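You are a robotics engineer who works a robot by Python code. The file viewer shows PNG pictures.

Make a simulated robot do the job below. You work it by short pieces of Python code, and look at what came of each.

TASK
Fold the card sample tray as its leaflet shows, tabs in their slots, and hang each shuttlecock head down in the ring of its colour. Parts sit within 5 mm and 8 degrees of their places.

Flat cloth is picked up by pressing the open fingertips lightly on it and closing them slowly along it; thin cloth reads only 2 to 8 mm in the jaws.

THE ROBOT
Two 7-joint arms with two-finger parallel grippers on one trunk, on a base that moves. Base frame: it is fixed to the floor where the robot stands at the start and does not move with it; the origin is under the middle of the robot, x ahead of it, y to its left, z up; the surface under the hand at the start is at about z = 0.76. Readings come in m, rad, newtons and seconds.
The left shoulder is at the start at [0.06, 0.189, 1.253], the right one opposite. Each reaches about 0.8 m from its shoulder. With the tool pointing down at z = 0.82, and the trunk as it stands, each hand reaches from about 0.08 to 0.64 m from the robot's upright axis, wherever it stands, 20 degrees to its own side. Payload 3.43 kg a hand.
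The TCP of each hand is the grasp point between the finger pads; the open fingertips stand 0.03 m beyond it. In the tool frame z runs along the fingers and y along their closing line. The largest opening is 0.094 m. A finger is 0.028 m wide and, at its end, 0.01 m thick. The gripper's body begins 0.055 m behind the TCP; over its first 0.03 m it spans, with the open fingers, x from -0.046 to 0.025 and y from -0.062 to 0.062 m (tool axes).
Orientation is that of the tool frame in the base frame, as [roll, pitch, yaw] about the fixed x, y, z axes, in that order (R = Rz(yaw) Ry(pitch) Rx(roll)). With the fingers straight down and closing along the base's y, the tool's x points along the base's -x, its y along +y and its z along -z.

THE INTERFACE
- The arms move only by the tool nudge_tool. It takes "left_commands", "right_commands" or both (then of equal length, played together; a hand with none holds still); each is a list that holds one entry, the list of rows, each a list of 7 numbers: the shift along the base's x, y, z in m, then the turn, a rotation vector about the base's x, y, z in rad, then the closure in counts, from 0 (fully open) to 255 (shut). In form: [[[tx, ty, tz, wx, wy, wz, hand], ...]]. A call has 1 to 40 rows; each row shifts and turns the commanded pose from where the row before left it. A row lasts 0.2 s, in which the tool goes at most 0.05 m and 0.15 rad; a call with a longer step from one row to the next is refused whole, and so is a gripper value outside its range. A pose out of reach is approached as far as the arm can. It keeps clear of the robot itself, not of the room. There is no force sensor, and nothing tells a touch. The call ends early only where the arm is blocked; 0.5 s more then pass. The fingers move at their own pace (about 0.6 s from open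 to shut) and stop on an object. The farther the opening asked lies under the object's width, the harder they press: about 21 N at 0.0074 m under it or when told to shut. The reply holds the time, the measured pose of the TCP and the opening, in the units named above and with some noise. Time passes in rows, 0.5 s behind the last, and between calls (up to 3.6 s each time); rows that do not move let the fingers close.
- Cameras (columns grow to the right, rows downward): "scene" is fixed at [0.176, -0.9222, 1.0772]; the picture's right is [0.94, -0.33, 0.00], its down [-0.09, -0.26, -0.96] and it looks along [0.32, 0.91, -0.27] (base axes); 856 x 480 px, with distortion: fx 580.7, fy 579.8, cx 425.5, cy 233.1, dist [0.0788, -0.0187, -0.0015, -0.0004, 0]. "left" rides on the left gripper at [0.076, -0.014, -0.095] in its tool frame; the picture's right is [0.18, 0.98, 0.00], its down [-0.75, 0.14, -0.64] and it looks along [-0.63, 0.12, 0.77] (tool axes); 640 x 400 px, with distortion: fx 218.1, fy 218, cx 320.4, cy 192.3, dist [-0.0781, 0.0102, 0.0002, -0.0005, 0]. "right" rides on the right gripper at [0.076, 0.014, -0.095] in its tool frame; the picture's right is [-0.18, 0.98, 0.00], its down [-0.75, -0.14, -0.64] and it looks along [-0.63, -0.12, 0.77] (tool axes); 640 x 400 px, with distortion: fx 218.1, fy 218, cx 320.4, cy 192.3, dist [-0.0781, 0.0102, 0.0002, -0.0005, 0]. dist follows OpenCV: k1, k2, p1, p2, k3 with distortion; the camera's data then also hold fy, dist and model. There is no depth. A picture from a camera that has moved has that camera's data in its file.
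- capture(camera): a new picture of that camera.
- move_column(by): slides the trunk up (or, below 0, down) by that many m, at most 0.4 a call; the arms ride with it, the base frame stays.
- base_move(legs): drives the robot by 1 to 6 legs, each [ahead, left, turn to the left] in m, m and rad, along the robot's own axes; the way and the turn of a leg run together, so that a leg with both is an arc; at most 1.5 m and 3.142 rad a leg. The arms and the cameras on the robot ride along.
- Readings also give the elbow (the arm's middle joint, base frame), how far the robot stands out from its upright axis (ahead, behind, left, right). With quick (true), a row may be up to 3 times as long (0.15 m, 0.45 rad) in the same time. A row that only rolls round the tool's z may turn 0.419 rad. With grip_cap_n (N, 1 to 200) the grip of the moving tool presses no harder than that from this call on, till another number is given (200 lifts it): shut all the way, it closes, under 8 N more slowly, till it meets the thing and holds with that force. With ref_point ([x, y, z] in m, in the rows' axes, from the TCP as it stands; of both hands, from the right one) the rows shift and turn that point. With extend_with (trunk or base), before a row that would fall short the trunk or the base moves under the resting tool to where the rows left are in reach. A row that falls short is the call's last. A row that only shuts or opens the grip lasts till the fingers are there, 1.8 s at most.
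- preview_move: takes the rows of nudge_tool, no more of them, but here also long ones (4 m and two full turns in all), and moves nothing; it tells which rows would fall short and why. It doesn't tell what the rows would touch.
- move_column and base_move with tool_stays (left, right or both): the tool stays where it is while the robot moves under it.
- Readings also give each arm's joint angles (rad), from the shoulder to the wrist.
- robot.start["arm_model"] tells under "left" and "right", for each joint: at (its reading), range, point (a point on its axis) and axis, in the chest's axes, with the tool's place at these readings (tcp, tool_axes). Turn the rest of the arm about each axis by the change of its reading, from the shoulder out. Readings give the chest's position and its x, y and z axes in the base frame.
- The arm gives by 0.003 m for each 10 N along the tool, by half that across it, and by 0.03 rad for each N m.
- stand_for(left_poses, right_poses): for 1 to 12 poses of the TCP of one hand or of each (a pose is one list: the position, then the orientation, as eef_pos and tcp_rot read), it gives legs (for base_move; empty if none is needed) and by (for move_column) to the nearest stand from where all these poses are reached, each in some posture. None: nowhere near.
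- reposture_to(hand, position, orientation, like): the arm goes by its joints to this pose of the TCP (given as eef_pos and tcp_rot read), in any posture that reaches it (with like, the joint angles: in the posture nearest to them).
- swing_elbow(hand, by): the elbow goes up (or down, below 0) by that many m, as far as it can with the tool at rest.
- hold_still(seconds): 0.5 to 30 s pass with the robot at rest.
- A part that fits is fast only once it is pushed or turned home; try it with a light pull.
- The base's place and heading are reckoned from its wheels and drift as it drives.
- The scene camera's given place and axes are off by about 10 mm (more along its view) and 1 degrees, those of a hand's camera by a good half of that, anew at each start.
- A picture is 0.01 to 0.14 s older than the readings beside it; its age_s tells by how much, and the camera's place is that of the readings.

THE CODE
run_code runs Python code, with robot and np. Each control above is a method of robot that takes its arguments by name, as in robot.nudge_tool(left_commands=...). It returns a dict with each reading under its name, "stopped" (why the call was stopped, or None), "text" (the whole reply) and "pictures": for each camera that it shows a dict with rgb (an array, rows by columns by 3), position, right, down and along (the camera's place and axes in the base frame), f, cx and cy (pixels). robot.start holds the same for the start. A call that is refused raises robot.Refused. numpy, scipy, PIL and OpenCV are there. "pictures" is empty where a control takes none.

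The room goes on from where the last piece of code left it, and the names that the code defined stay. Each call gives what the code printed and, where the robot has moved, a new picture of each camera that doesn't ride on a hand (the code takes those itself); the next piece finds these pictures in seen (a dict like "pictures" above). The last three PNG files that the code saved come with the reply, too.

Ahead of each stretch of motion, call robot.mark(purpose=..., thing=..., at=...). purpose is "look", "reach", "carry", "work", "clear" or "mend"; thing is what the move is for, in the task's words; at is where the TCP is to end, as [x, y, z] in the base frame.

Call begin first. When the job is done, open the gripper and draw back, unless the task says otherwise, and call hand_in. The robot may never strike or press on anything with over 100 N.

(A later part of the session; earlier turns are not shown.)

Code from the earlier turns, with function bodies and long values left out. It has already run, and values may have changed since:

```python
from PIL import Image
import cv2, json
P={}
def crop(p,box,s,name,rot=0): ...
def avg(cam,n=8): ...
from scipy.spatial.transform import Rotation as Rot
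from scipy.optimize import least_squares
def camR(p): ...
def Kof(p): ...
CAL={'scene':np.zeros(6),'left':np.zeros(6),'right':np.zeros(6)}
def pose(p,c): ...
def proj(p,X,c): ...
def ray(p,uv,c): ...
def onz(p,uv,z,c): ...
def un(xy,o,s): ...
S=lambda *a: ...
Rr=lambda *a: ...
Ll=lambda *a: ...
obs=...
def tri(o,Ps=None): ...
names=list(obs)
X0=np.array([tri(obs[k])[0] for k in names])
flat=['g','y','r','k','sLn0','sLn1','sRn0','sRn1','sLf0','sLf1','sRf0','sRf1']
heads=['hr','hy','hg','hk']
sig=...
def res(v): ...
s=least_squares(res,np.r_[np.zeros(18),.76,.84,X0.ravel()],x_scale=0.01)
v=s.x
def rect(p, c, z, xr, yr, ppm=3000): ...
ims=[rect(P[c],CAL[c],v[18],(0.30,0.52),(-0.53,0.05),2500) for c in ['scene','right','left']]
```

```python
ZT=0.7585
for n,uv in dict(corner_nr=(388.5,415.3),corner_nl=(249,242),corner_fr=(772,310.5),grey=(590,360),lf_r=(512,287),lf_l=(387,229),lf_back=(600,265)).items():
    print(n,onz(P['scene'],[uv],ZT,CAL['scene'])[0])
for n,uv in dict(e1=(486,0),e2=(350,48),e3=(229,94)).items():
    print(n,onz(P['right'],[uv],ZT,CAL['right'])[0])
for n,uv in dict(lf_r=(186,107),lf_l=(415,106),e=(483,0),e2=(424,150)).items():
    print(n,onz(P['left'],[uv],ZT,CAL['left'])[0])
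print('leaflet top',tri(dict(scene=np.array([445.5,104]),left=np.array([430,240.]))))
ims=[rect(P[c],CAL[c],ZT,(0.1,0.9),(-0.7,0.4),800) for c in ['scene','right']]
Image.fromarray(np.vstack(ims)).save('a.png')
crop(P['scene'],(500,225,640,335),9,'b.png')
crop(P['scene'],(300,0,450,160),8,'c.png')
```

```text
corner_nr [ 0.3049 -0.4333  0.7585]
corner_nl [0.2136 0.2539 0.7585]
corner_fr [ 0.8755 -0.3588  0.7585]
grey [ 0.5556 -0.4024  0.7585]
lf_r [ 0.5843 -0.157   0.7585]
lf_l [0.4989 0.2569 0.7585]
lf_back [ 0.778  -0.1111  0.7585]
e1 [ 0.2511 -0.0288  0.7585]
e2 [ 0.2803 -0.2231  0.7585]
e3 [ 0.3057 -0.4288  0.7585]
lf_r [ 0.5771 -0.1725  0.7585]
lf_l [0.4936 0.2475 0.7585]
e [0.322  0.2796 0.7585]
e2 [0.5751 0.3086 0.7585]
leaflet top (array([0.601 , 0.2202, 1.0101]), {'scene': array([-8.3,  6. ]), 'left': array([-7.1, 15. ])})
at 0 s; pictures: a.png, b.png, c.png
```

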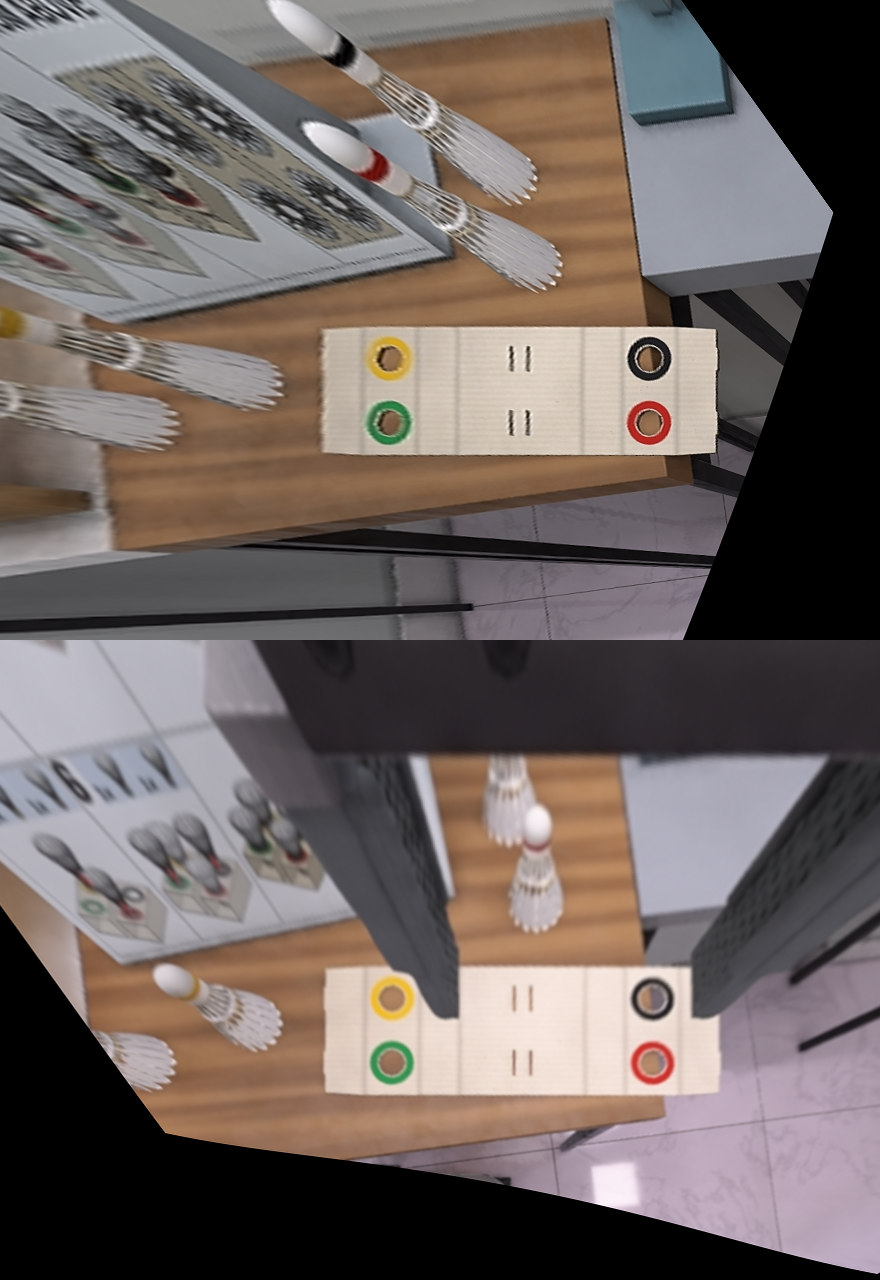

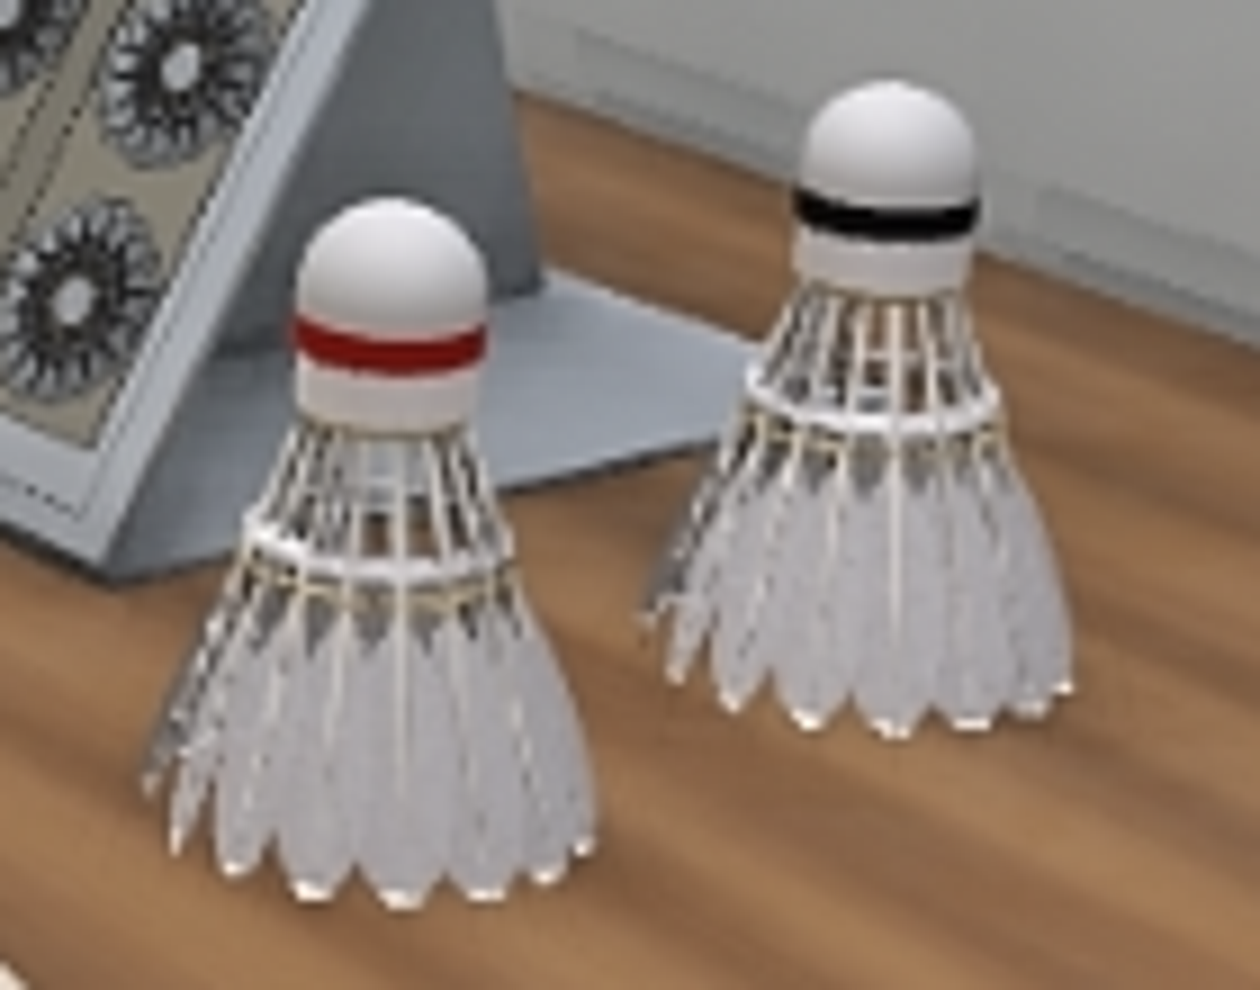

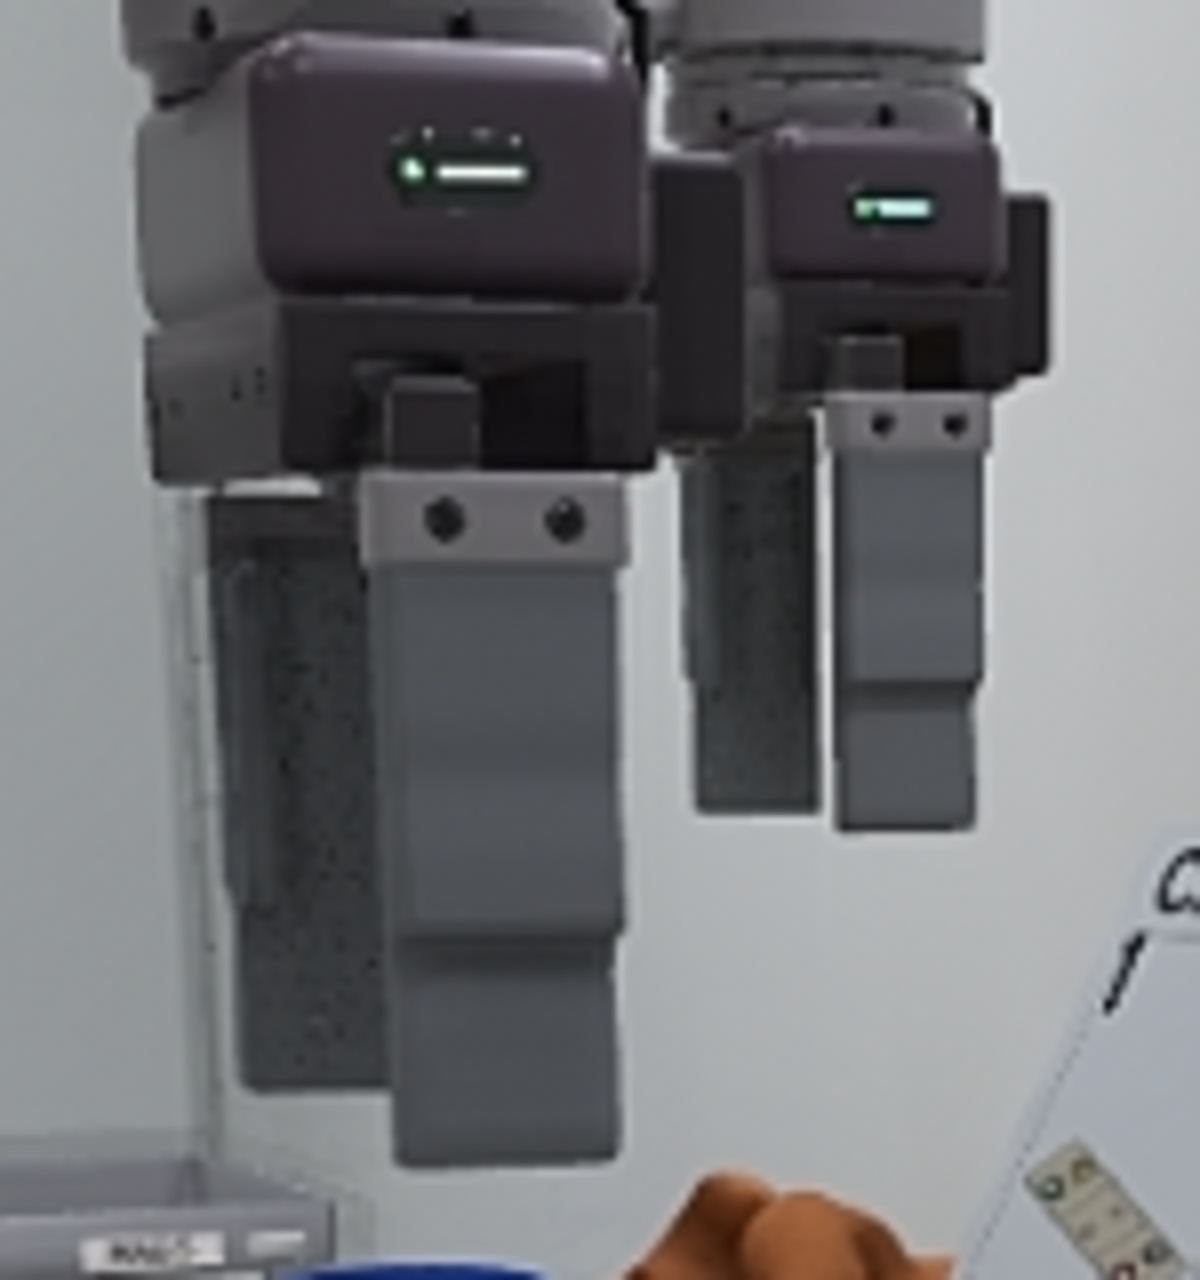

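```python
st=robot.start
def T_of(r,h): return np.array(r[h+'_eef_pos']),Rot.from_euler('xyz',r[h+'_tcp_rot']).as_matrix()
rs=[robot.capture(camera='scene') for i in range(6)]
print(rs[0].keys())
for r in rs: print(r['t'],r['right_eef_pos'],r['right_tcp_rot'],r['robot x, y, heading'])
C8=lambda *a:un(a,(300,0),8)
tips=[('right',(0.014,-0.057,0.03),C8(395,1165)),('right',(-0.014,-0.057,0.03),C8(620,1162)),('right',(0.014,0.047,0.03),C8(243,1091)),
('left',(0.014,-0.057,0.03),C8(837,831)),('left',(-0.014,-0.057,0.03),C8(975,829)),('left',(0.014,0.047,0.03),C8(697,813)),('left',(-0.014,0.047,0.03),C8(820,812))]
known=[]
for h,x,uv in tips:
    t,R=T_of(st,h); X=t+R@x; known.append((X,uv)); print(h,proj(P['scene'],X,CAL['scene'])[0]-uv)
def res2(v):
    r=list(res(v))
    for X,uv in known: r+=list((proj(P['scene'],X,v[:6])[0]-uv)/0.6)
    return np.array(r)
s=least_squares(res2,v,x_scale=0.01); v=s.x
for i,c in enumerate(['scene','left','right']): CAL[c]=v[6*i:6*i+6].copy(); print(c,CAL[c])
print(v[18:20],s.cost)
for k in names: print(k,*tri(obs[k]))
for X,uv in known: print(proj(P['scene'],X,CAL['scene'])[0]-uv)
cov=np.linalg.inv(s.jac.T@s.jac); print(np.sqrt(np.diag(cov))[:35])
```

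```text
dict_keys(['stopped', 'text', 'taken', 'pictures'])
Traceback (most recent call last):
  File "code7", line 6, in <module>
    for r in rs: print(r['t'],r['right_eef_pos'],r['right_tcp_rot'],r['robot x, y, heading'])
                       ~^^^^^
KeyError: 't'
at 0 s; pictures: none, as the robot has not moved
```

```python
C8=lambda *a:un(a,(300,0),8)
tips=[('right',(0.014,-0.057,0.03),C8(395,1165)),('right',(-0.014,-0.057,0.03),C8(620,1162)),('right',(0.014,0.047,0.03),C8(243,1091)),
('left',(0.014,-0.057,0.03),C8(837,831)),('left',(-0.014,-0.057,0.03),C8(975,829)),('left',(0.014,0.047,0.03),C8(697,813)),('left',(-0.014,0.047,0.03),C8(820,812))]
known=[]
for h,x,uv in tips:
    t,R=T_of(st,h); X=t+R@x; known.append((X,uv)); print(h,proj(P['scene'],X,CAL['scene'])[0]-uv)
def res2(v):
    r=list(res(v))
    for X,uv in known: r+=list((proj(P['scene'],X,v[:6])[0]-uv)/0.6)
    return np.array(r)
s=least_squares(res2,v,x_scale=0.01); v=s.x
for i,c in enumerate(['scene','left','right']): CAL[c]=v[6*i:6*i+6].copy(); print(c,CAL[c])
print(v[18:20],s.cost)
for k in names: print(k,*tri(obs[k]))
for X,uv in known: print(proj(P['scene'],X,CAL['scene'])[0]-uv)
cov=np.linalg.inv(s.jac.T@s.jac); print(np.sqrt(np.diag(cov))[:35])
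for h in ['left','right']:
    t,R=T_of(st,h); print(h,R.T@(P[h]['position']-t),'\n',R.T@camR(P[h]))
```

```text
right [ 0.6467 -2.4412]
right [-0.7735 -3.0829]
right [ 0.6288 -2.3187]
left [ 1.3305 -1.7374]
left [ 0.3773 -1.7793]
left [ 1.2311 -1.9033]
left [ 0.846  -2.0056]
scene [-0.0067 -0.0037  0.0042  0.0131  0.0058  0.0059]
left [ 0.0001  0.0019 -0.0029 -0.0023  0.0018 -0.0089]
right [ 0.0004  0.0031  0.0015 -0.0014 -0.0078  0.0101]
[0.7641 0.8472] 16.910832967171164
cg [ 0.3364 -0.0072  0.7634] {'scene': array([-0.,  0.]), 'right': array([-0.,  0.])}
cy [ 0.4892 -0.0082  0.7642] {'scene': array([ 0. , -0.1]), 'right': array([-0.1, -0. ]), 'left': array([ 0.1, -0.1])}
cr [ 0.3347 -0.4944  0.7642] {'scene': array([ 0.5, -0.2]), 'right': array([-0.1, -0.3])}
g [ 0.3718 -0.0901  0.7642] {'scene': array([-0.3,  0.1]), 'right': array([-0. ,  0.3])}
y [ 0.4515 -0.0905  0.7639] {'scene': array([-0.3,  0. ]), 'right': array([-0.1,  0.1]), 'left': array([0.1, 0.2])}
r [ 0.3706 -0.4126  0.7642] {'scene': array([-0.5,  0.3]), 'right': array([0. , 0.3])}
k [ 0.4497 -0.4132  0.764 ] {'scene': array([-0.4,  0.3]), 'right': array([0. , 0.3])}
sLn0 [ 0.3561 -0.2409  0.764 ] {'scene': array([-0.,  0.]), 'right': array([0., 0.])}
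sLn1 [ 0.3879 -0.2414  0.7642] {'scene': array([ 0.3, -0.2]), 'right': array([-0. , -0.3])}
sRn0 [ 0.3559 -0.2616  0.764 ] {'scene': array([ 0.1, -0. ]), 'right': array([-0. , -0.1])}
sRn1 [ 0.3873 -0.2623  0.7642] {'scene': array([-0.,  0.]), 'right': array([0., 0.])}
sLf0 [ 0.4354 -0.2417  0.7642] {'scene': array([-0.1,  0. ]), 'right': array([ 0., -0.]), 'left': array([-0. ,  0.1])}
sLf1 [ 0.4672 -0.2418  0.7641] {'scene': array([ 0.1, -0. ]), 'right': array([ 0.1, -0.1]), 'left': array([-0.1, -0. ])}
sRf0 [ 0.4353 -0.2622  0.7642] {'scene': array([ 0.2, -0.1]), 'right': array([ 0.1, -0.2]), 'left': array([-0.1, -0. ])}
sRf1 [ 0.4672 -0.2627  0.7641] {'scene': array([ 0.1, -0.1]), 'right': array([-0. , -0.1]), 'left': array([0. , 0.1])}
tc [ 0.3053 -0.4298  0.761 ] {'scene': array([-0.1,  0. ]), 'right': array([0., 0.])}
hr [ 0.569  -0.269   0.8471] {'scene': array([ 0.4, -0.3]), 'left': array([-0.3,  0.1]), 'right': array([ 0.2, -0.4])}
hy [0.4216 0.0808 0.8494] {'scene': array([0.5, 0.8]), 'left': array([-0.1, -1.3]), 'right': array([1.3, 0.7])}
hg [0.3721 0.2134 0.8472] {'scene': array([0.1, 0. ]), 'left': array([ 0.1, -0.1])}
hk [ 0.6778 -0.238   0.8466] {'scene': array([ 0.2, -0.2]), 'left': array([ 0.1, -0.2])}
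[0.5136 0.3048]
[-0.8013 -0.3713]
[0.096  0.0877]
[0.5484 0.1044]
[-0.3746  0.0581]
[ 0.2599 -0.1887]
[-0.0955 -0.2935]
[0.0016 0.0011 0.0053 0.0015 0.0019 0.003  0.0033 0.0027 0.0021 0.0053 0.0047 0.0037 0.003  0.0022 0.0014 0.0051 0.004  0.0025 0.0019 0.0017 0.0014 0.0035
 0.0021 0.0016 0.0033 0.0021 0.0012 0.0032 0.002  0.0012 0.0031 0.002  0.0014 0.003  0.0019]
left [ 0.0774 -0.0128 -0.0937] 
 [[ 0.1848 -0.7539 -0.6305]
 [ 0.9828  0.1419  0.1184]
 [ 0.0002 -0.6415  0.7671]]
right [ 0.0784  0.0147 -0.0944] 
 [[-0.1856 -0.7539 -0.6302]
 [ 0.9826 -0.1438 -0.1174]
 [-0.0021 -0.641   0.7675]]
at 0 s; pictures: none, as the robot has not moved
```

```python
AM=st['arm_model']
def fk(h,q):
    m=AM[h]; R=np.eye(3); t=np.zeros(3); pts=[]
    for i in range(7):
        a=np.array(m['axis'][i]); a/=np.linalg.norm(a); p=np.array(m['point'][i]); pts.append(R@p+t)
        Ri=Rot.from_rotvec(a*(q[i]-m['at'][i])).as_matrix()
        t=t+R@(p-Ri@p); R=R@Ri
    A=np.array(m['tool_axes']).T
    return R@np.array(m['tcp'])+t,R@A,np.array(pts)
def ik(h,p,R,q0,wq=1e-3):
    rg=np.array(AM[h]['range'])
    def f(q):
        t,Rq,_=fk(h,q); return np.r_[t-p,0.2*Rot.from_matrix(Rq@R.T).as_rotvec(),wq*(q-q0),0.002*((q-rg.mean(1))/(rg[:,1]-rg[:,0])*2)**5]
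    s=least_squares(f,np.clip(q0,rg[:,0]+1e-3,rg[:,1]-1e-3),bounds=(rg[:,0],rg[:,1]))
    return s.x,np.linalg.norm(s.fun[:6])
G=dict(hw=0.0773,wall=0.0504,deck=0.0673,flap=0.0487)
SG={'left':1,'right':-1}
def chain(h,a1,a2,a3):
    sg=SG[h]; d=lambda a:np.array([0,sg*np.cos(np.radians(a)),np.sin(np.radians(a))])
    c1=np.array([0,sg*G['hw'],0]); c2=c1+G['wall']*d(a1); c3=c2+G['deck']*d(a1+a2); return c1,c2,c3,d(a1+a2+a3)
U=np.array([1.,0,0])
def grip_pose(h,ang,opt='B',beta=0,ut=0.020,c=0.026):
    c1,c2,c3,d=chain(h,*ang); b=np.radians(beta)
    z=np.cos(b)*U+np.sin(b)*d; x=np.cos(b)*d-np.sin(b)*U
    if opt=='B': x=-x
    return c3+c*d+ut*U-0.03*z, np.stack([x,np.cross(z,x),z],1)
RD=np.diag([-1.,1,-1])
def Rx(a): return Rot.from_euler('x',a,degrees=True).as_matrix()
def Ry(a): return Rot.from_euler('y',a,degrees=True).as_matrix()
def Rz(a): return Rot.from_euler('z',a,degrees=True).as_matrix()
def rows_from(p0,R0,poses,g):
    rows=[]
    for i,(p,R) in enumerate(poses):
        rows.append(list(map(float,np.r_[p-p0,Rot.from_matrix(R@R0.T).as_rotvec(),g[i] if np.ndim(g) else g]))); p0,R0=p,R
    return rows
angs=[(0,0,0),(0,0,60),(0,0,115),(0,45,90),(0,90,90),(0,108,90)]
for D,H in [(0.44,0.41),(0.48,0.41),(0.50,0.36),(0.52,0.36)]:
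    print('D,H',D,H); off=np.array([D,0,-H])
    h='right'; q=np.array([0,1,0.8,1.2,0,-1.5,1.5])
    for a in angs:
        p,R=grip_pose(h,a); q,e=ik(h,p+off,R,q); print(a,q.round(2),round(e,4))
    q[6]=1.5
    for a in [(0,70,70),(0,90,90),(45,90,90),(90,90,90),(115,60,90)]:
        p,R=grip_pose(h,a,'A',25,0.016,0.029); q,e=ik(h,p+off,R,q); print(a,q.round(2),round(e,4))
    R=Ry(-15)@RD; q,e=ik('left',np.array([0.11,0.045,0])-0.03*R[:,2]+off,R,np.array(AM['left']['at'])); print('press',q.round(2),round(e,4))
```

```text
D,H 0.44 0.41
(0, 0, 0) [ 0.19  1.45  1.27  0.63 -0.2  -1.77  1.53] 0.0
(0, 0, 60) [ 0.12  1.31  1.39  0.66 -0.12 -1.78  0.5 ] 0.0
(0, 0, 115) [-0.03  1.3   1.39  0.66  0.03 -1.78 -0.43] 0.0
(0, 45, 90) [-0.19  1.09  1.42  0.9   0.19 -1.83 -0.73] 0.0
(0, 90, 90) [-0.48  1.1   1.36  0.91  0.49 -1.77 -1.46] 0.0
(0, 108, 90) [-0.57  1.16  1.33  0.85  0.58 -1.73 -1.78] 0.0
(0, 70, 70) [ 0.09  1.31  1.46  0.47 -0.45 -1.94  2.18] 0.0
(0, 90, 90) [ 0.05  1.08  1.4   0.88 -0.5  -1.76  1.47] 0.0
(45, 90, 90) [-0.38  0.84  1.28  1.28  0.06 -1.53  0.85] 0.0
(90, 90, 90) [-0.77  1.01  1.03  1.25  0.73 -1.24  0.11] 0.0
(115, 60, 90) [-0.81  1.01  1.02  1.22  0.74 -1.21  0.18] 0.0
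press [-0.32  1.09  0.47  1.11 -0.35  0.24  0.66] 0.0
D,H 0.48 0.41
(0, 0, 0) [ 0.16  1.48  1.11  0.69 -0.16 -1.71  1.55] 0.0
(0, 0, 60) [ 0.1   1.32  1.29  0.64 -0.1  -1.68  0.51] 0.0
(0, 0, 115) [-0.02  1.31  1.31  0.62  0.02 -1.68 -0.43] 0.0
(0, 45, 90) [-0.15  1.1   1.36  0.84  0.15 -1.72 -0.76] 0.0
(0, 90, 90) [-0.4   1.11  1.31  0.85  0.4  -1.68 -1.52] 0.0
(0, 108, 90) [-0.48  1.17  1.27  0.79  0.48 -1.65 -1.84] 0.0
(0, 70, 70) [ 0.07  1.34  1.36  0.44 -0.42 -1.85  2.22] 0.0
(0, 90, 90) [ 0.04  1.09  1.35  0.79 -0.48 -1.66  1.53] 0.0
(45, 90, 90) [-0.31  0.85  1.26  1.17 -0.   -1.4   0.84] 0.0
(90, 90, 90) [-0.67  1.02  1.01  1.15  0.66 -1.16  0.03] 0.0
(115, 60, 90) [-0.71  1.03  1.    1.13  0.67 -1.14  0.1 ] 0.0
press [-0.3   1.27  0.26  1.02 -0.22  0.36  0.49] 0.0
D,H 0.5 0.36
(0, 0, 0) [ 0.14  1.23  1.18  0.86 -0.15 -1.7   1.55] 0.0
(0, 0, 60) [ 0.09  1.09  1.3   0.87 -0.09 -1.68  0.51] 0.0
(0, 0, 115) [-0.02  1.08  1.32  0.86  0.02 -1.68 -0.43] 0.0
(0, 45, 90) [-0.14  0.88  1.34  1.05  0.14 -1.69 -0.77] 0.0
(0, 90, 90) [-0.37  0.9   1.29  1.05  0.37 -1.66 -1.54] 0.0
(0, 108, 90) [-0.44  0.96  1.26  0.99  0.44 -1.64 -1.85] 0.0
(0, 70, 70) [ 0.07  1.09  1.4   0.66 -0.41 -1.85  2.22] 0.0
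(0, 90, 90) [ 0.04  0.88  1.33  1.   -0.48 -1.63  1.54] 0.0
(45, 90, 90) [-0.29  0.66  1.23  1.32 -0.03 -1.33  0.83] 0.0
(90, 90, 90) [-0.63  0.85  0.99  1.29  0.63 -1.12 -0.01] 0.0
(115, 60, 90) [-0.67  0.86  0.98  1.26  0.64 -1.1   0.07] 0.0
press [-0.29  1.2   0.19  1.04 -0.17  0.46  0.43] 0.0
D,H 0.52 0.36
(0, 0, 0) [ 0.13  1.26  1.09  0.88 -0.13 -1.66  1.56] 0.0
(0, 0, 60) [ 0.08  1.11  1.24  0.86 -0.08 -1.64  0.52] 0.0
(0, 0, 115) [-0.02  1.1   1.27  0.83  0.02 -1.63 -0.43] 0.0
(0, 45, 90) [-0.13  0.9   1.3   1.01  0.13 -1.64 -0.78] 0.0
(0, 90, 90) [-0.34  0.92  1.25  1.01  0.34 -1.61 -1.56] 0.0
(0, 108, 90) [-0.41  0.98  1.23  0.95  0.41 -1.59 -1.88] 0.0
(0, 70, 70) [ 0.06  1.11  1.35  0.63 -0.4  -1.79  2.24] 0.0
(0, 90, 90) [ 0.04  0.9   1.31  0.94 -0.47 -1.57  1.57] 0.0
(45, 90, 90) [-0.27  0.67  1.22  1.25 -0.05 -1.26  0.84] 0.0
(90, 90, 90) [-0.59  0.87  0.98  1.23  0.61 -1.07 -0.05] 0.0
(115, 60, 90) [-0.63  0.87  0.97  1.2   0.62 -1.05  0.03] 0.0
press [-0.28  1.3   0.11  0.94 -0.14  0.54  0.39] 0.0
at 0 s; pictures: none, as the robot has not moved
```

```python
def emu(D,H): return np.array([D+0.002,0,1.253-H])
def prev(h,poses,D,H,r=st):
    p0,R0=T_of(r,h); ps=[(p+emu(D,H),R) for p,R in poses]
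    rows=rows_from(p0,R0,ps,0)
    return robot.preview_move(**{h+'_commands':[rows]})
for D,H in [(0.44,0.41),(0.48,0.38),(0.42,0.36)]:
    angs=[(0,0,0),(0,0,60),(0,0,115),(0,45,90),(0,90,90),(30,90,90),(60,90,90),(75,90,90),(82,98,82),(90,90,90)]
    ps=[grip_pose('right',a) for a in angs]
    r=prev('right',ps,D,H); print(D,H,r['text'])
print(r.keys())
```

```text
0.44 0.41 right hand would fall short: row 1, 2, 3, 4, 5, 6, 7, 8, 9, 10 (row 1: joint 3, 6 at its end (1 is at the shoulder); short by 0.102 m and 0.908 rad; another posture of the arm reaches the last pose; with extend_with the robot looks for a place from which the rows are in reach)
0.48 0.38 right hand would fall short: row 1, 2, 3, 4, 5, 6, 7, 8, 9, 10 (row 1: joint 3, 6 at its end (1 is at the shoulder); short by 0.096 m and 0.855 rad; another posture of the arm reaches the last pose; with extend_with the robot looks for a place from which the rows are in reach)
0.42 0.36 right hand would fall short: row 1, 2, 3, 4, 5, 6, 7, 8, 9, 10 (row 1: joint 3, 6 at its end (1 is at the shoulder); short by 0.08 m and 0.908 rad; another posture of the arm reaches the last pose; with extend_with the robot looks for a place from which the rows are in reach)
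dict_keys(['stopped', 'text', 'right hand would fall short', 'pictures'])
at 0 s; pictures: scene
```

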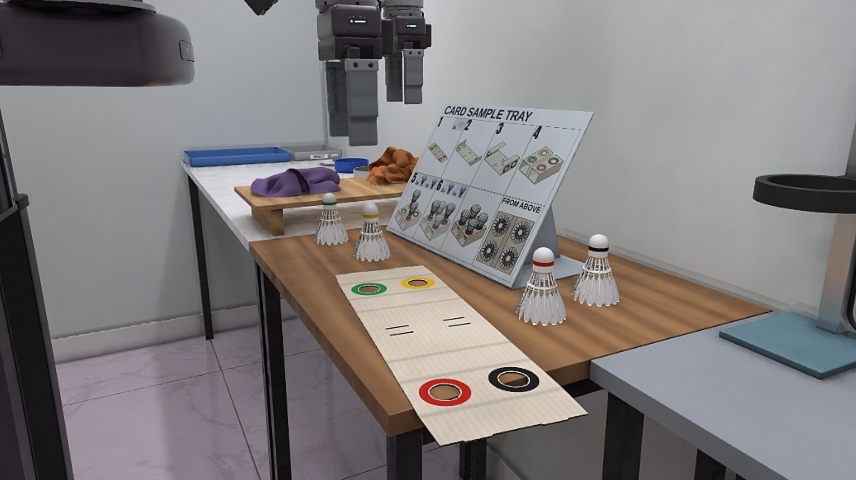

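```python
def wpath(p0,R0,p1,R1,n,L=0.205):
    w0=p0-L*R0[:,2]; w1=p1-L*R1[:,2]; rv=Rot.from_matrix(R1@R0.T).as_rotvec(); out=[]
    for i in range(1,n+1):
        f=i/n; R=Rot.from_rotvec(rv*f).as_matrix()@R0; out.append((w0+(w1-w0)*f+L*R[:,2],R))
    return out
def prev(h,poses,D,H,r=st,n=8):
    p0,R0=T_of(r,h); ps=[(p+emu(D,H),R) for p,R in poses]
    ps=wpath(p0,R0,*ps[0],n)+ps[1:]
    rows=rows_from(p0,R0,ps,0)
    return robot.preview_move(**{h+'_commands':[rows]})
for D,H in [(0.44,0.41),(0.48,0.38),(0.48,0.45),(0.52,0.38),(0.52,0.45),(0.56,0.38)]:
    angs=[(0,0,0),(0,0,60),(0,0,115),(0,45,90),(0,90,90),(30,90,90),(60,90,90),(75,90,90),(82,98,82),(90,90,90)]
    ps=[grip_pose('right',a) for a in angs]
    r=prev('right',ps,D,H); print(D,H,r['text'])
```

```text
0.44 0.41 right hand would fall short: row 5, 6, 7, 8, 9, 10, 11, 12, 13, 14, 15, 16, 17 (row 5: joint 3, 6 at its end (1 is at the shoulder); short by 0.011 m and 0.14 rad; another posture of the arm reaches the last pose; with extend_with the robot looks for a place from which the rows are in reach)
0.48 0.38 right hand would fall short: row 5, 6, 7, 8, 9, 10, 11, 12, 13, 14, 15, 16, 17 (row 5: joint 3, 6 at its end (1 is at the shoulder); short by 0.005 m and 0.07 rad; another posture of the arm reaches the last pose; with extend_with the robot looks for a place from which the rows are in reach)
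0.48 0.45 right hand would fall short: row 5, 6, 7, 8, 9, 10, 11, 12, 13, 14, 15, 16, 17 (row 5: joint 3, 6 at its end (1 is at the shoulder); short by 0.007 m and 0.07 rad; the last pose is in reach with the trunk moved by -0.05 m; with extend_with the robot looks for a place from which the rows are in reach)
0.52 0.38 right hand would fall short: row 6, 7, 8, 9, 10, 11, 12, 13, 14, 15, 16, 17 (row 6: joint 3, 6 at its end (1 is at the shoulder); short by 0.021 m and 0.244 rad; another posture of the arm reaches the last pose; with extend_with the robot looks for a place from which the rows are in reach)
0.52 0.45 right hand would fall short: row 6, 7, 8, 9, 10, 11, 12, 13, 14, 15, 16, 17 (row 6: joint 3, 6 at its end (1 is at the shoulder); short by 0.026 m and 0.244 rad; the last pose is in reach with the trunk moved by -0.05 m; with extend_with the robot looks for a place from which the rows are in reach)
0.56 0.38 right hand would fall short: row 6, 7, 8, 9, 10, 11, 12, 13, 14, 15, 16, 17 (row 6: joint 3, 6 at its end (1 is at the shoulder); short by 0.013 m and 0.122 rad; another posture of the arm reaches the last pose; with extend_with the robot looks for a place from which the rows are in reach)
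at 0 s; pictures: scene
```

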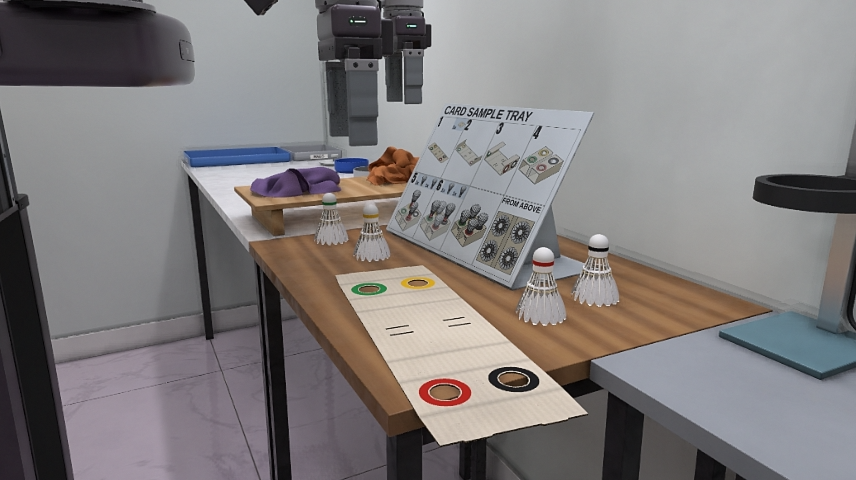

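```python
def chest(r): return np.array(r['chest position']),np.array(r['chest axes']).T
def jpath(h,r,p1,R1,n,qg,qmid=None):
    cp,cR=chest(r); q0=np.array(r[h+'_joint angles'])
    q1,e=ik(h,cR.T@(p1-cp),cR.T@R1,np.array(qg,float))
    p0,R0=T_of(r,h); t0,Q0,_=fk(h,q0); dp=p0-(cp+cR@t0); dR=Rot.from_matrix(R0@(cR@Q0).T).as_rotvec()
    out=[]
    for i in range(1,n+1):
        f=i/n; t,Q,_=fk(h,q0+(q1-q0)*f)
        out.append((cp+cR@t+dp*(1-f),Rot.from_rotvec(dR*(1-f)).as_matrix()@cR@Q))
    out[-1]=(p1,R1)
    return out,q1,e
def prev(h,poses,D,H,r=st,n=10,qg=None):
    p0,R0=T_of(r,h); ps=[(p+emu(D,H),R) for p,R in poses]
    if qg is None: qg=[0.1,1.2,1.2,0.8,0,-1.7,1.55*-SG[h]]
    ps=jpath(h,r,*ps[0],n,qg)[0]+ps[1:]
    rows=rows_from(p0,R0,ps,0)
    return robot.preview_move(**{h+'_commands':[rows]})
for D,H in [(0.44,0.41),(0.48,0.38),(0.48,0.45),(0.52,0.38),(0.52,0.45),(0.56,0.38)]:
    angs=[(0,0,0),(0,0,60),(0,0,115),(0,45,90),(0,90,90),(30,90,90),(60,90,90),(75,90,90),(82,98,82),(90,90,90)]
    ps=[grip_pose('right',a) for a in angs]
    r=prev('right',ps,D,H); print(D,H,r['text'])
```

```text
0.44 0.41 every row is in reach
0.48 0.38 every row is in reach
0.48 0.45 every row is in reach
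0.52 0.38 right hand would fall short: row 19 (row 19: joint 7 at its end (1 is at the shoulder); short by 0.001 m and 0.052 rad; another posture of the arm reaches the last pose; with extend_with the robot looks for a place from which the rows are in reach)
0.52 0.45 right hand would fall short: row 19 (row 19: joint 7 at its end (1 is at the shoulder); short by 0.003 m and 0.122 rad; the last pose is in reach with the trunk moved by -0.05 m; with extend_with the robot looks for a place from which the rows are in reach)
0.56 0.38 right hand would fall short: row 19 (row 19: joint 7 at its end (1 is at the shoulder); short by 0.003 m and 0.122 rad; another posture of the arm reaches the last pose; with extend_with the robot looks for a place from which the rows are in reach)
at 0 s; pictures: scene
```

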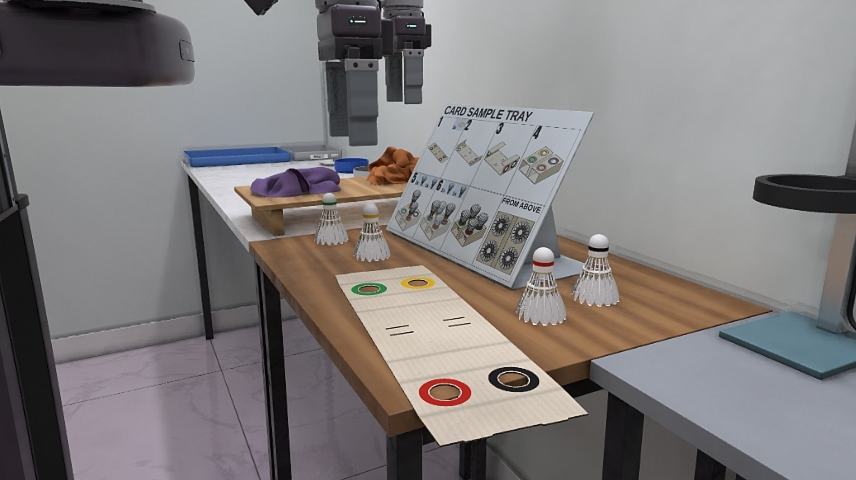

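```python
for D,H in [(0.42,0.36),(0.42,0.41),(0.44,0.33),(0.44,0.38),(0.44,0.44),(0.46,0.38),(0.46,0.42)]:
    angs=[(0,0,0),(0,0,60),(0,0,120),(0,45,90),(0,90,90),(0,120,90),(30,100,90),(60,80,90),(118,55,85),(90,85,90),(90,90,90),(92,88,92),(95,85,95),(100,80,100),(105,75,105)]
    ps=[grip_pose('right',a) for a in angs]
    r=prev('right',ps,D,H); print(D,H,r['text'][:200])
    for tilt in [0,15]:
        R=Ry(-tilt)@RD
        r=prev('left',[(np.array([0.10,0.05,0])-0.03*R[:,2],R)],D,H,qg=AM['left']['at']); print('   press',tilt,r['text'][:150])
```

```text
0.42 0.36 right hand would fall short: row 24 (row 24: joint 7 at its end (1 is at the shoulder); short by 0.002 m and 0.07 rad; the last pose is in reach with the trunk moved by -0.05 m; with extend_with the r
   press 0 every row is in reach
   press 15 every row is in reach
0.42 0.41 right hand would fall short: row 18, 24 (row 18: the arm would meet the robot's body; short by 0.033 m and 0.244 rad; the last pose is in reach with the trunk moved by -0.1 m; with extend_with the rob
   press 0 every row is in reach
   press 15 every row is in reach
0.44 0.33 right hand would fall short: row 24 (row 24: joint 7 at its end (1 is at the shoulder); short by 0.002 m and 0.105 rad; another posture of the arm reaches the last pose; with extend_with the robot loo
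   press 0 every row is in reach
   press 15 every row is in reach
0.44 0.38 right hand would fall short: row 24 (row 24: joint 7 at its end (1 is at the shoulder); short by 0.003 m and 0.122 rad; the last pose is in reach with the trunk moved by -0.05 m; with extend_with the 
   press 0 every row is in reach
   press 15 every row is in reach
0.44 0.44 right hand would fall short: row 18, 23, 24 (row 18: the arm would meet the robot's body; short by 0.009 m and 0.07 rad; the last pose is in reach with the trunk moved by -0.1 m; with extend_with the 
   press 0 every row is in reach
   press 15 every row is in reach
0.46 0.38 right hand would fall short: row 23, 24 (row 23: joint 7 at its end (1 is at the shoulder); short by 0.002 m and 0.087 rad; another posture of the arm reaches the last pose; with extend_with the robot
   press 0 every row is in reach
   press 15 every row is in reach
0.46 0.42 right hand would fall short: row 23, 24 (row 23: joint 7 at its end (1 is at the shoulder); short by 0.003 m and 0.122 rad; another posture of the arm reaches the last pose; with extend_with the robot
   press 0 every row is in reach
   press 15 every row is in reach
at 0 s; pictures: scene
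```

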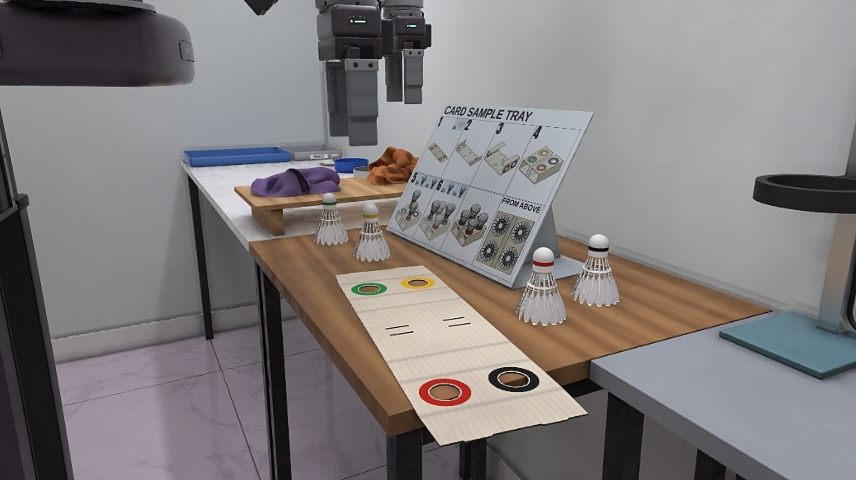

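```python
from PIL import ImageDraw
def over(p,c,polys,box,s,name=None,pts=None,gain=1.0,col=(0,255,0)):
    a=p['rgb']
    if gain!=1: a=(255*(a/255.)**(1/gain)).astype(np.uint8)
    im=Image.fromarray(a).crop(box); im=im.resize((int(im.width*s),int(im.height*s)),Image.BICUBIC); d=ImageDraw.Draw(im)
    t,R=pose(p,c)
    for L in polys:
        L=np.array(L); Q=np.vstack([np.linspace(L[i],L[i+1],8) for i in range(len(L)-1)])
        Y=(Q-t)@R; ok=(Y[:,2]>0.01)&(np.hypot(Y[:,0],Y[:,1])<2.2*Y[:,2])
        uv=(proj(p,Q,c)-np.array(box[:2])+0.5)*s
        for i in range(len(uv)-1):
            if ok[i] and ok[i+1]: d.line([tuple(uv[i]),tuple(uv[i+1])],fill=col,width=1)
    if pts is not None:
        for u in (proj(p,np.array(pts),c)-np.array(box[:2])+0.5)*s: d.ellipse([u[0]-3,u[1]-3,u[0]+3,u[1]+3],outline=(255,0,0))
    if name: im.save(name)
    return im
def fingers(t,R,op):
    out=[]
    for sg in (1,-1):
        out.append([t+R@np.array([x,sg*op/2,z]) for x,z in [(0.014,-0.03),(0.014,0.03),(-0.014,0.03),(-0.014,-0.03)]])
        out.append([t+R@np.array([0.014,sg*(op/2+y),z]) for y,z in [(0,0.03),(0.01,0.03),(0.01,0.005)]])
    return out
over(P['right'],CAL['right'],fingers(*T_of(st,'right'),0.094),(140,110,500,310),4.5,'a.png',gain=1.6)
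over(P['left'],CAL['left'],fingers(*T_of(st,'left'),0.094),(120,110,480,310),4.5,'b.png',gain=1.6)
L=[robot.capture(camera='right')['pictures']['right'] for i in range(6)]
for l in L: print(l['position'],l['along'])
```

```text
[ 0.2344 -0.2586  1.1368] [ 0.6294 -0.1181 -0.7681]
[ 0.2344 -0.2586  1.1368] [ 0.6294 -0.1181 -0.7681]
[ 0.2344 -0.2586  1.1368] [ 0.6294 -0.1181 -0.7681]
[ 0.2344 -0.2586  1.1368] [ 0.6294 -0.1181 -0.7681]
[ 0.2344 -0.2586  1.1368] [ 0.6294 -0.1181 -0.7681]
[ 0.2344 -0.2586  1.1368] [ 0.6294 -0.1181 -0.7681]
at 0 s; pictures: a.png, b.png
```

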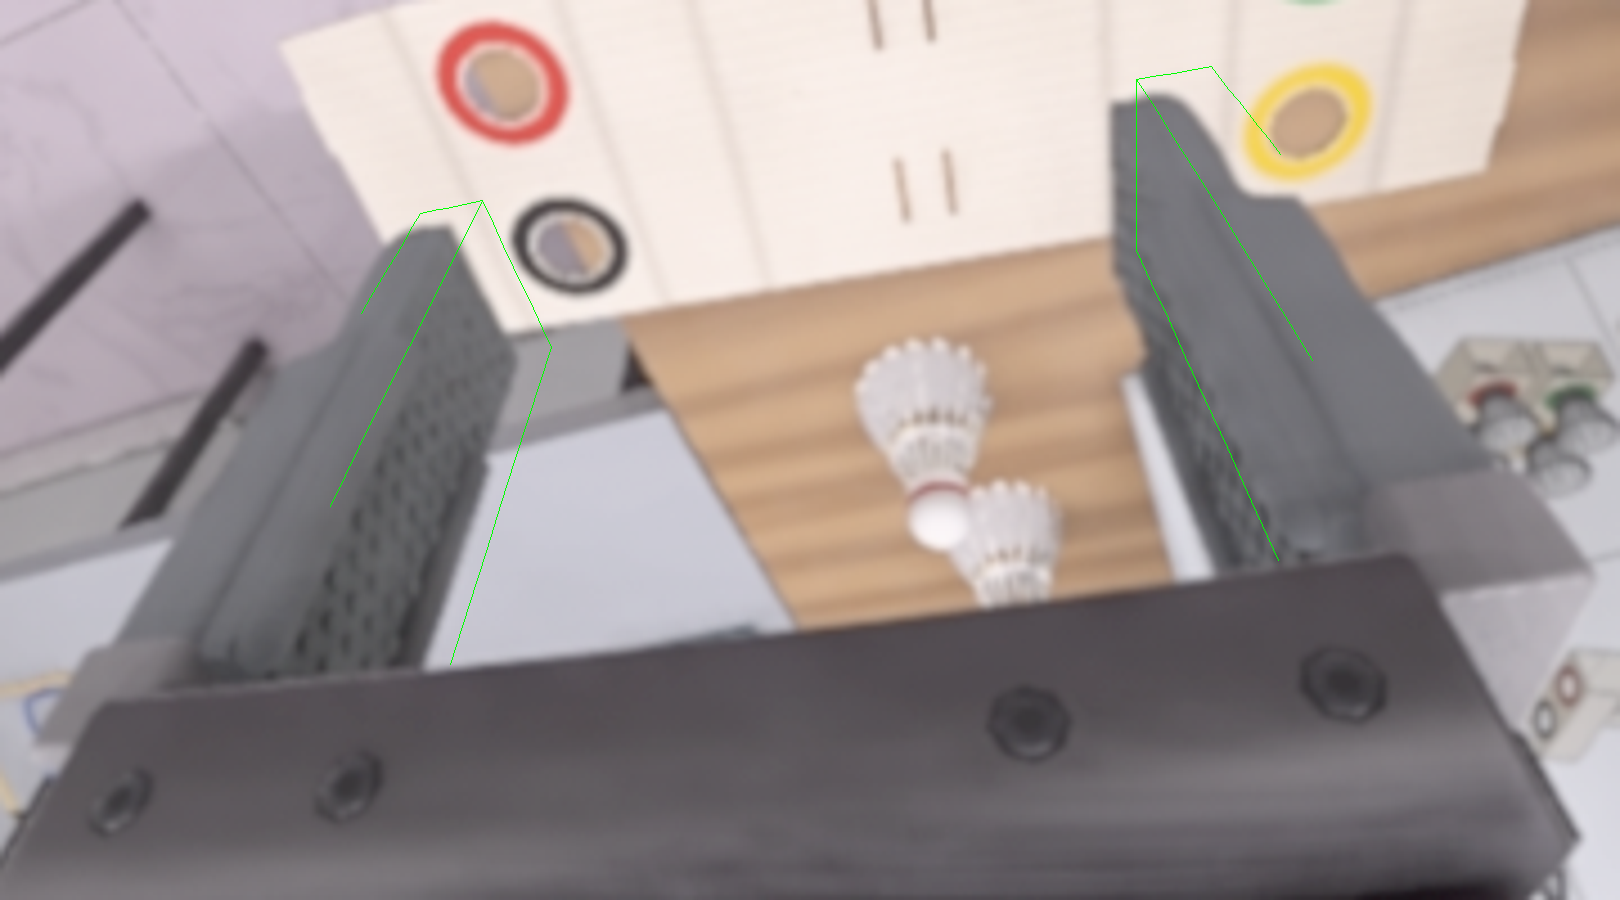

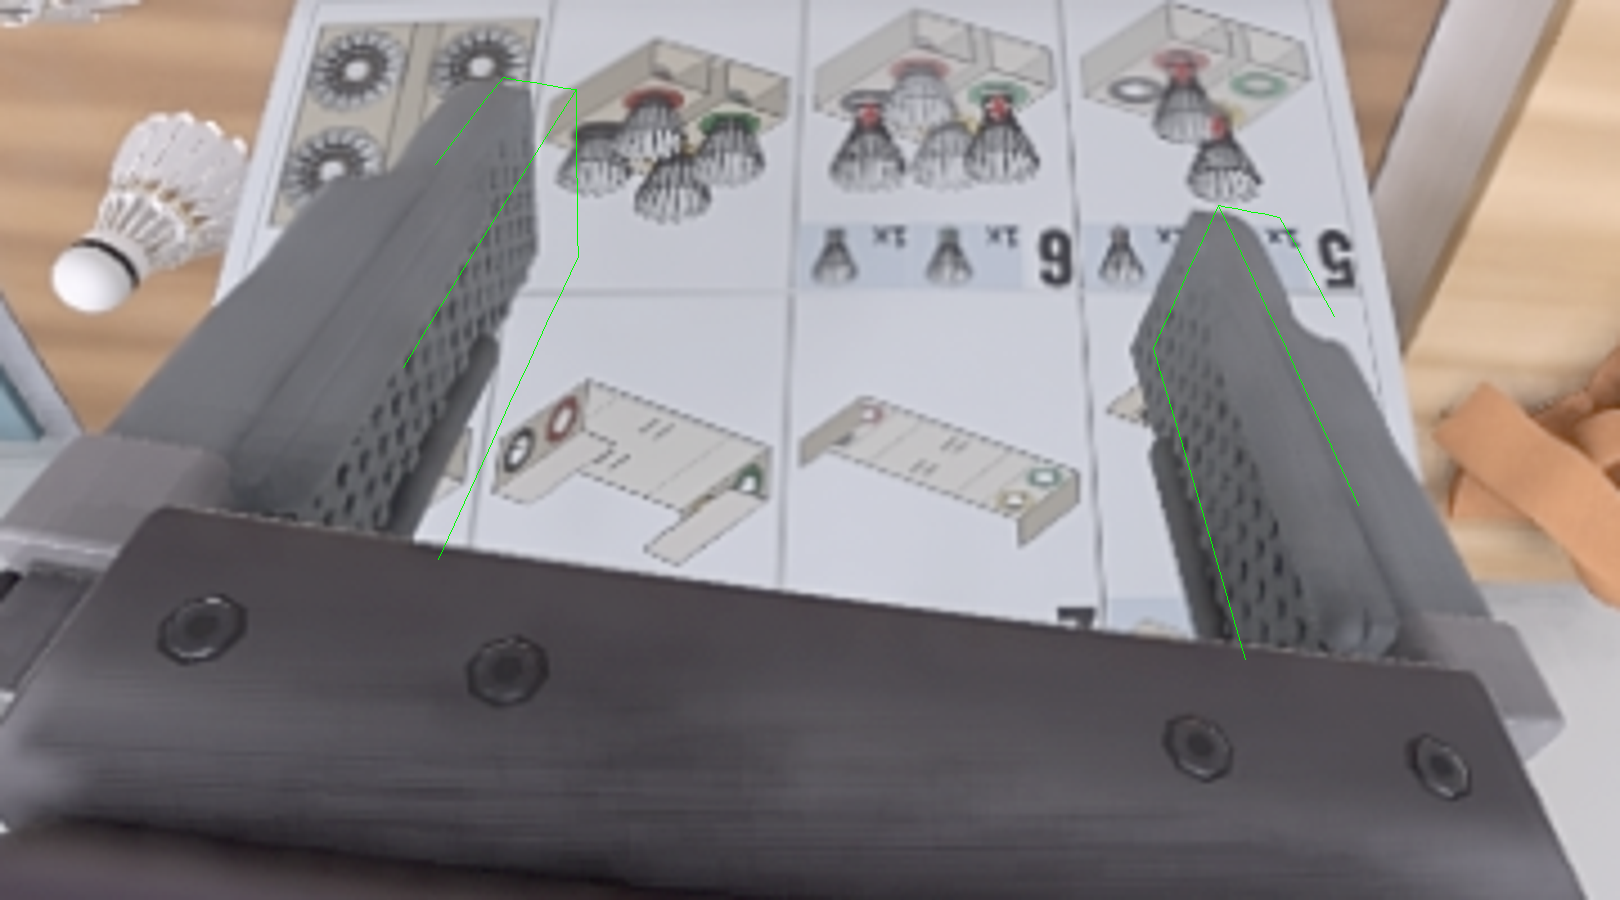

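```python
TH=np.radians(7.55); uh=np.array([np.cos(TH),np.sin(TH),0]); sh=np.array([-np.sin(TH),np.cos(TH),0])
corner=np.array([0.3053,-0.4298,0.763])
O_t=corner+0.18*sh-0.026*uh
B=O_t-0.45*uh+0.015*sh
print(O_t,B)
d=B[:2]-np.array([0.0017,0]); th=TH-0.001
A=np.array([[np.sin(th)/th,-(1-np.cos(th))/th],[(1-np.cos(th))/th,np.sin(th)/th]])
leg=np.linalg.solve(A,d); print(leg)
SH=[]  # shots: dict(cam,p,r,epoch)
for c in P: SH.append(dict(cam=c,p=P[c],r=st,ep=0))
robot.mark(purpose='reach',thing='card sample tray, right end flap',at=[0.327,-0.472,0.763])
r=robot.base_move(legs=[[float(leg[0]),float(leg[1]),float(th)]]); print(r['text'])
def shoot(cams,r,ep,n=4):
    ids=[]
    for c in cams: SH.append(dict(cam=c,p=avg(c,n),r=r,ep=ep)); ids.append(len(SH)-1)
    return ids
print(shoot(['left','right','scene'],r,1))
if r['stopped'] is None:
    r=robot.move_column(by=-0.13); print(r['text'])
    print(shoot(['left','right','scene'],r,1))
Image.fromarray(np.vstack([np.hstack([SH[i]['p']['rgb'],SH[i+1]['p']['rgb']]) for i in range(3,len(SH),3)])).save('a.png')
```

```text
[ 0.2559 -0.2548  0.763 ] [-0.1922 -0.299   0.763 ]
[-0.2132 -0.2859]
t: 2.7
left_eef_pos: [0.2802, -0.172, 1.067]
left_tcp_rot: [3.137, 0.0, -3.022]
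left_opening: 0.0941
left_joint angles: [-0.29, 0.592, 0.3, 1.552, -0.003, 0.698, 0.293]
left_elbow: [0.0802, -0.1366, 1.4604]
right_eef_pos: [0.1554, -0.5257, 1.042]
right_tcp_rot: [3.14, -0.001, -3.021]
right_opening: 0.0938
right_joint angles: [0.321, 0.061, 0.752, 2.021, 0.002, 0.309, -0.323]
right_elbow: [0.0432, -0.5027, 1.4945]
trunk travel left (down, up): [-0.825, 0.165]
robot x, y, heading: [-0.1867, -0.2946, 0.119]
stands out: [0.528, 0.236, 0.269, 0.335]
chest position: [-0.1848, -0.2946, 1.2529]
chest axes: [[0.9927, 0.1207, -0.001], [-0.1207, 0.9927, 0.0013], [0.0011, -0.0012, 1.0]]
[3, 4, 5]
t: 4.9
left_eef_pos: [0.2812, -0.1719, 0.9377]
left_tcp_rot: [3.139, 0.0, -3.02]
left_opening: 0.0941
left_joint angles: [-0.29, 0.593, 0.3, 1.55, -0.003, 0.698, 0.293]
left_elbow: [0.0798, -0.1347, 1.3245]
right_eef_pos: [0.1561, -0.5261, 0.9133]
right_tcp_rot: [3.141, -0.001, -3.021]
right_opening: 0.0938
right_joint angles: [0.321, 0.058, 0.759, 2.016, 0.0, 0.309, -0.323]
right_elbow: [0.0423, -0.5004, 1.3668]
trunk travel left (down, up): [-0.695, 0.295]
robot x, y, heading: [-0.1867, -0.2946, 0.119]
stands out: [0.529, 0.236, 0.27, 0.335]
chest position: [-0.1849, -0.2933, 1.124]
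chest axes: [[0.9927, 0.1207, -0.0013], [-0.1207, 0.9927, 0.0006], [0.0014, -0.0004, 1.0]]
[6, 7, 8]
at 5 s; pictures: scene, a.png
```

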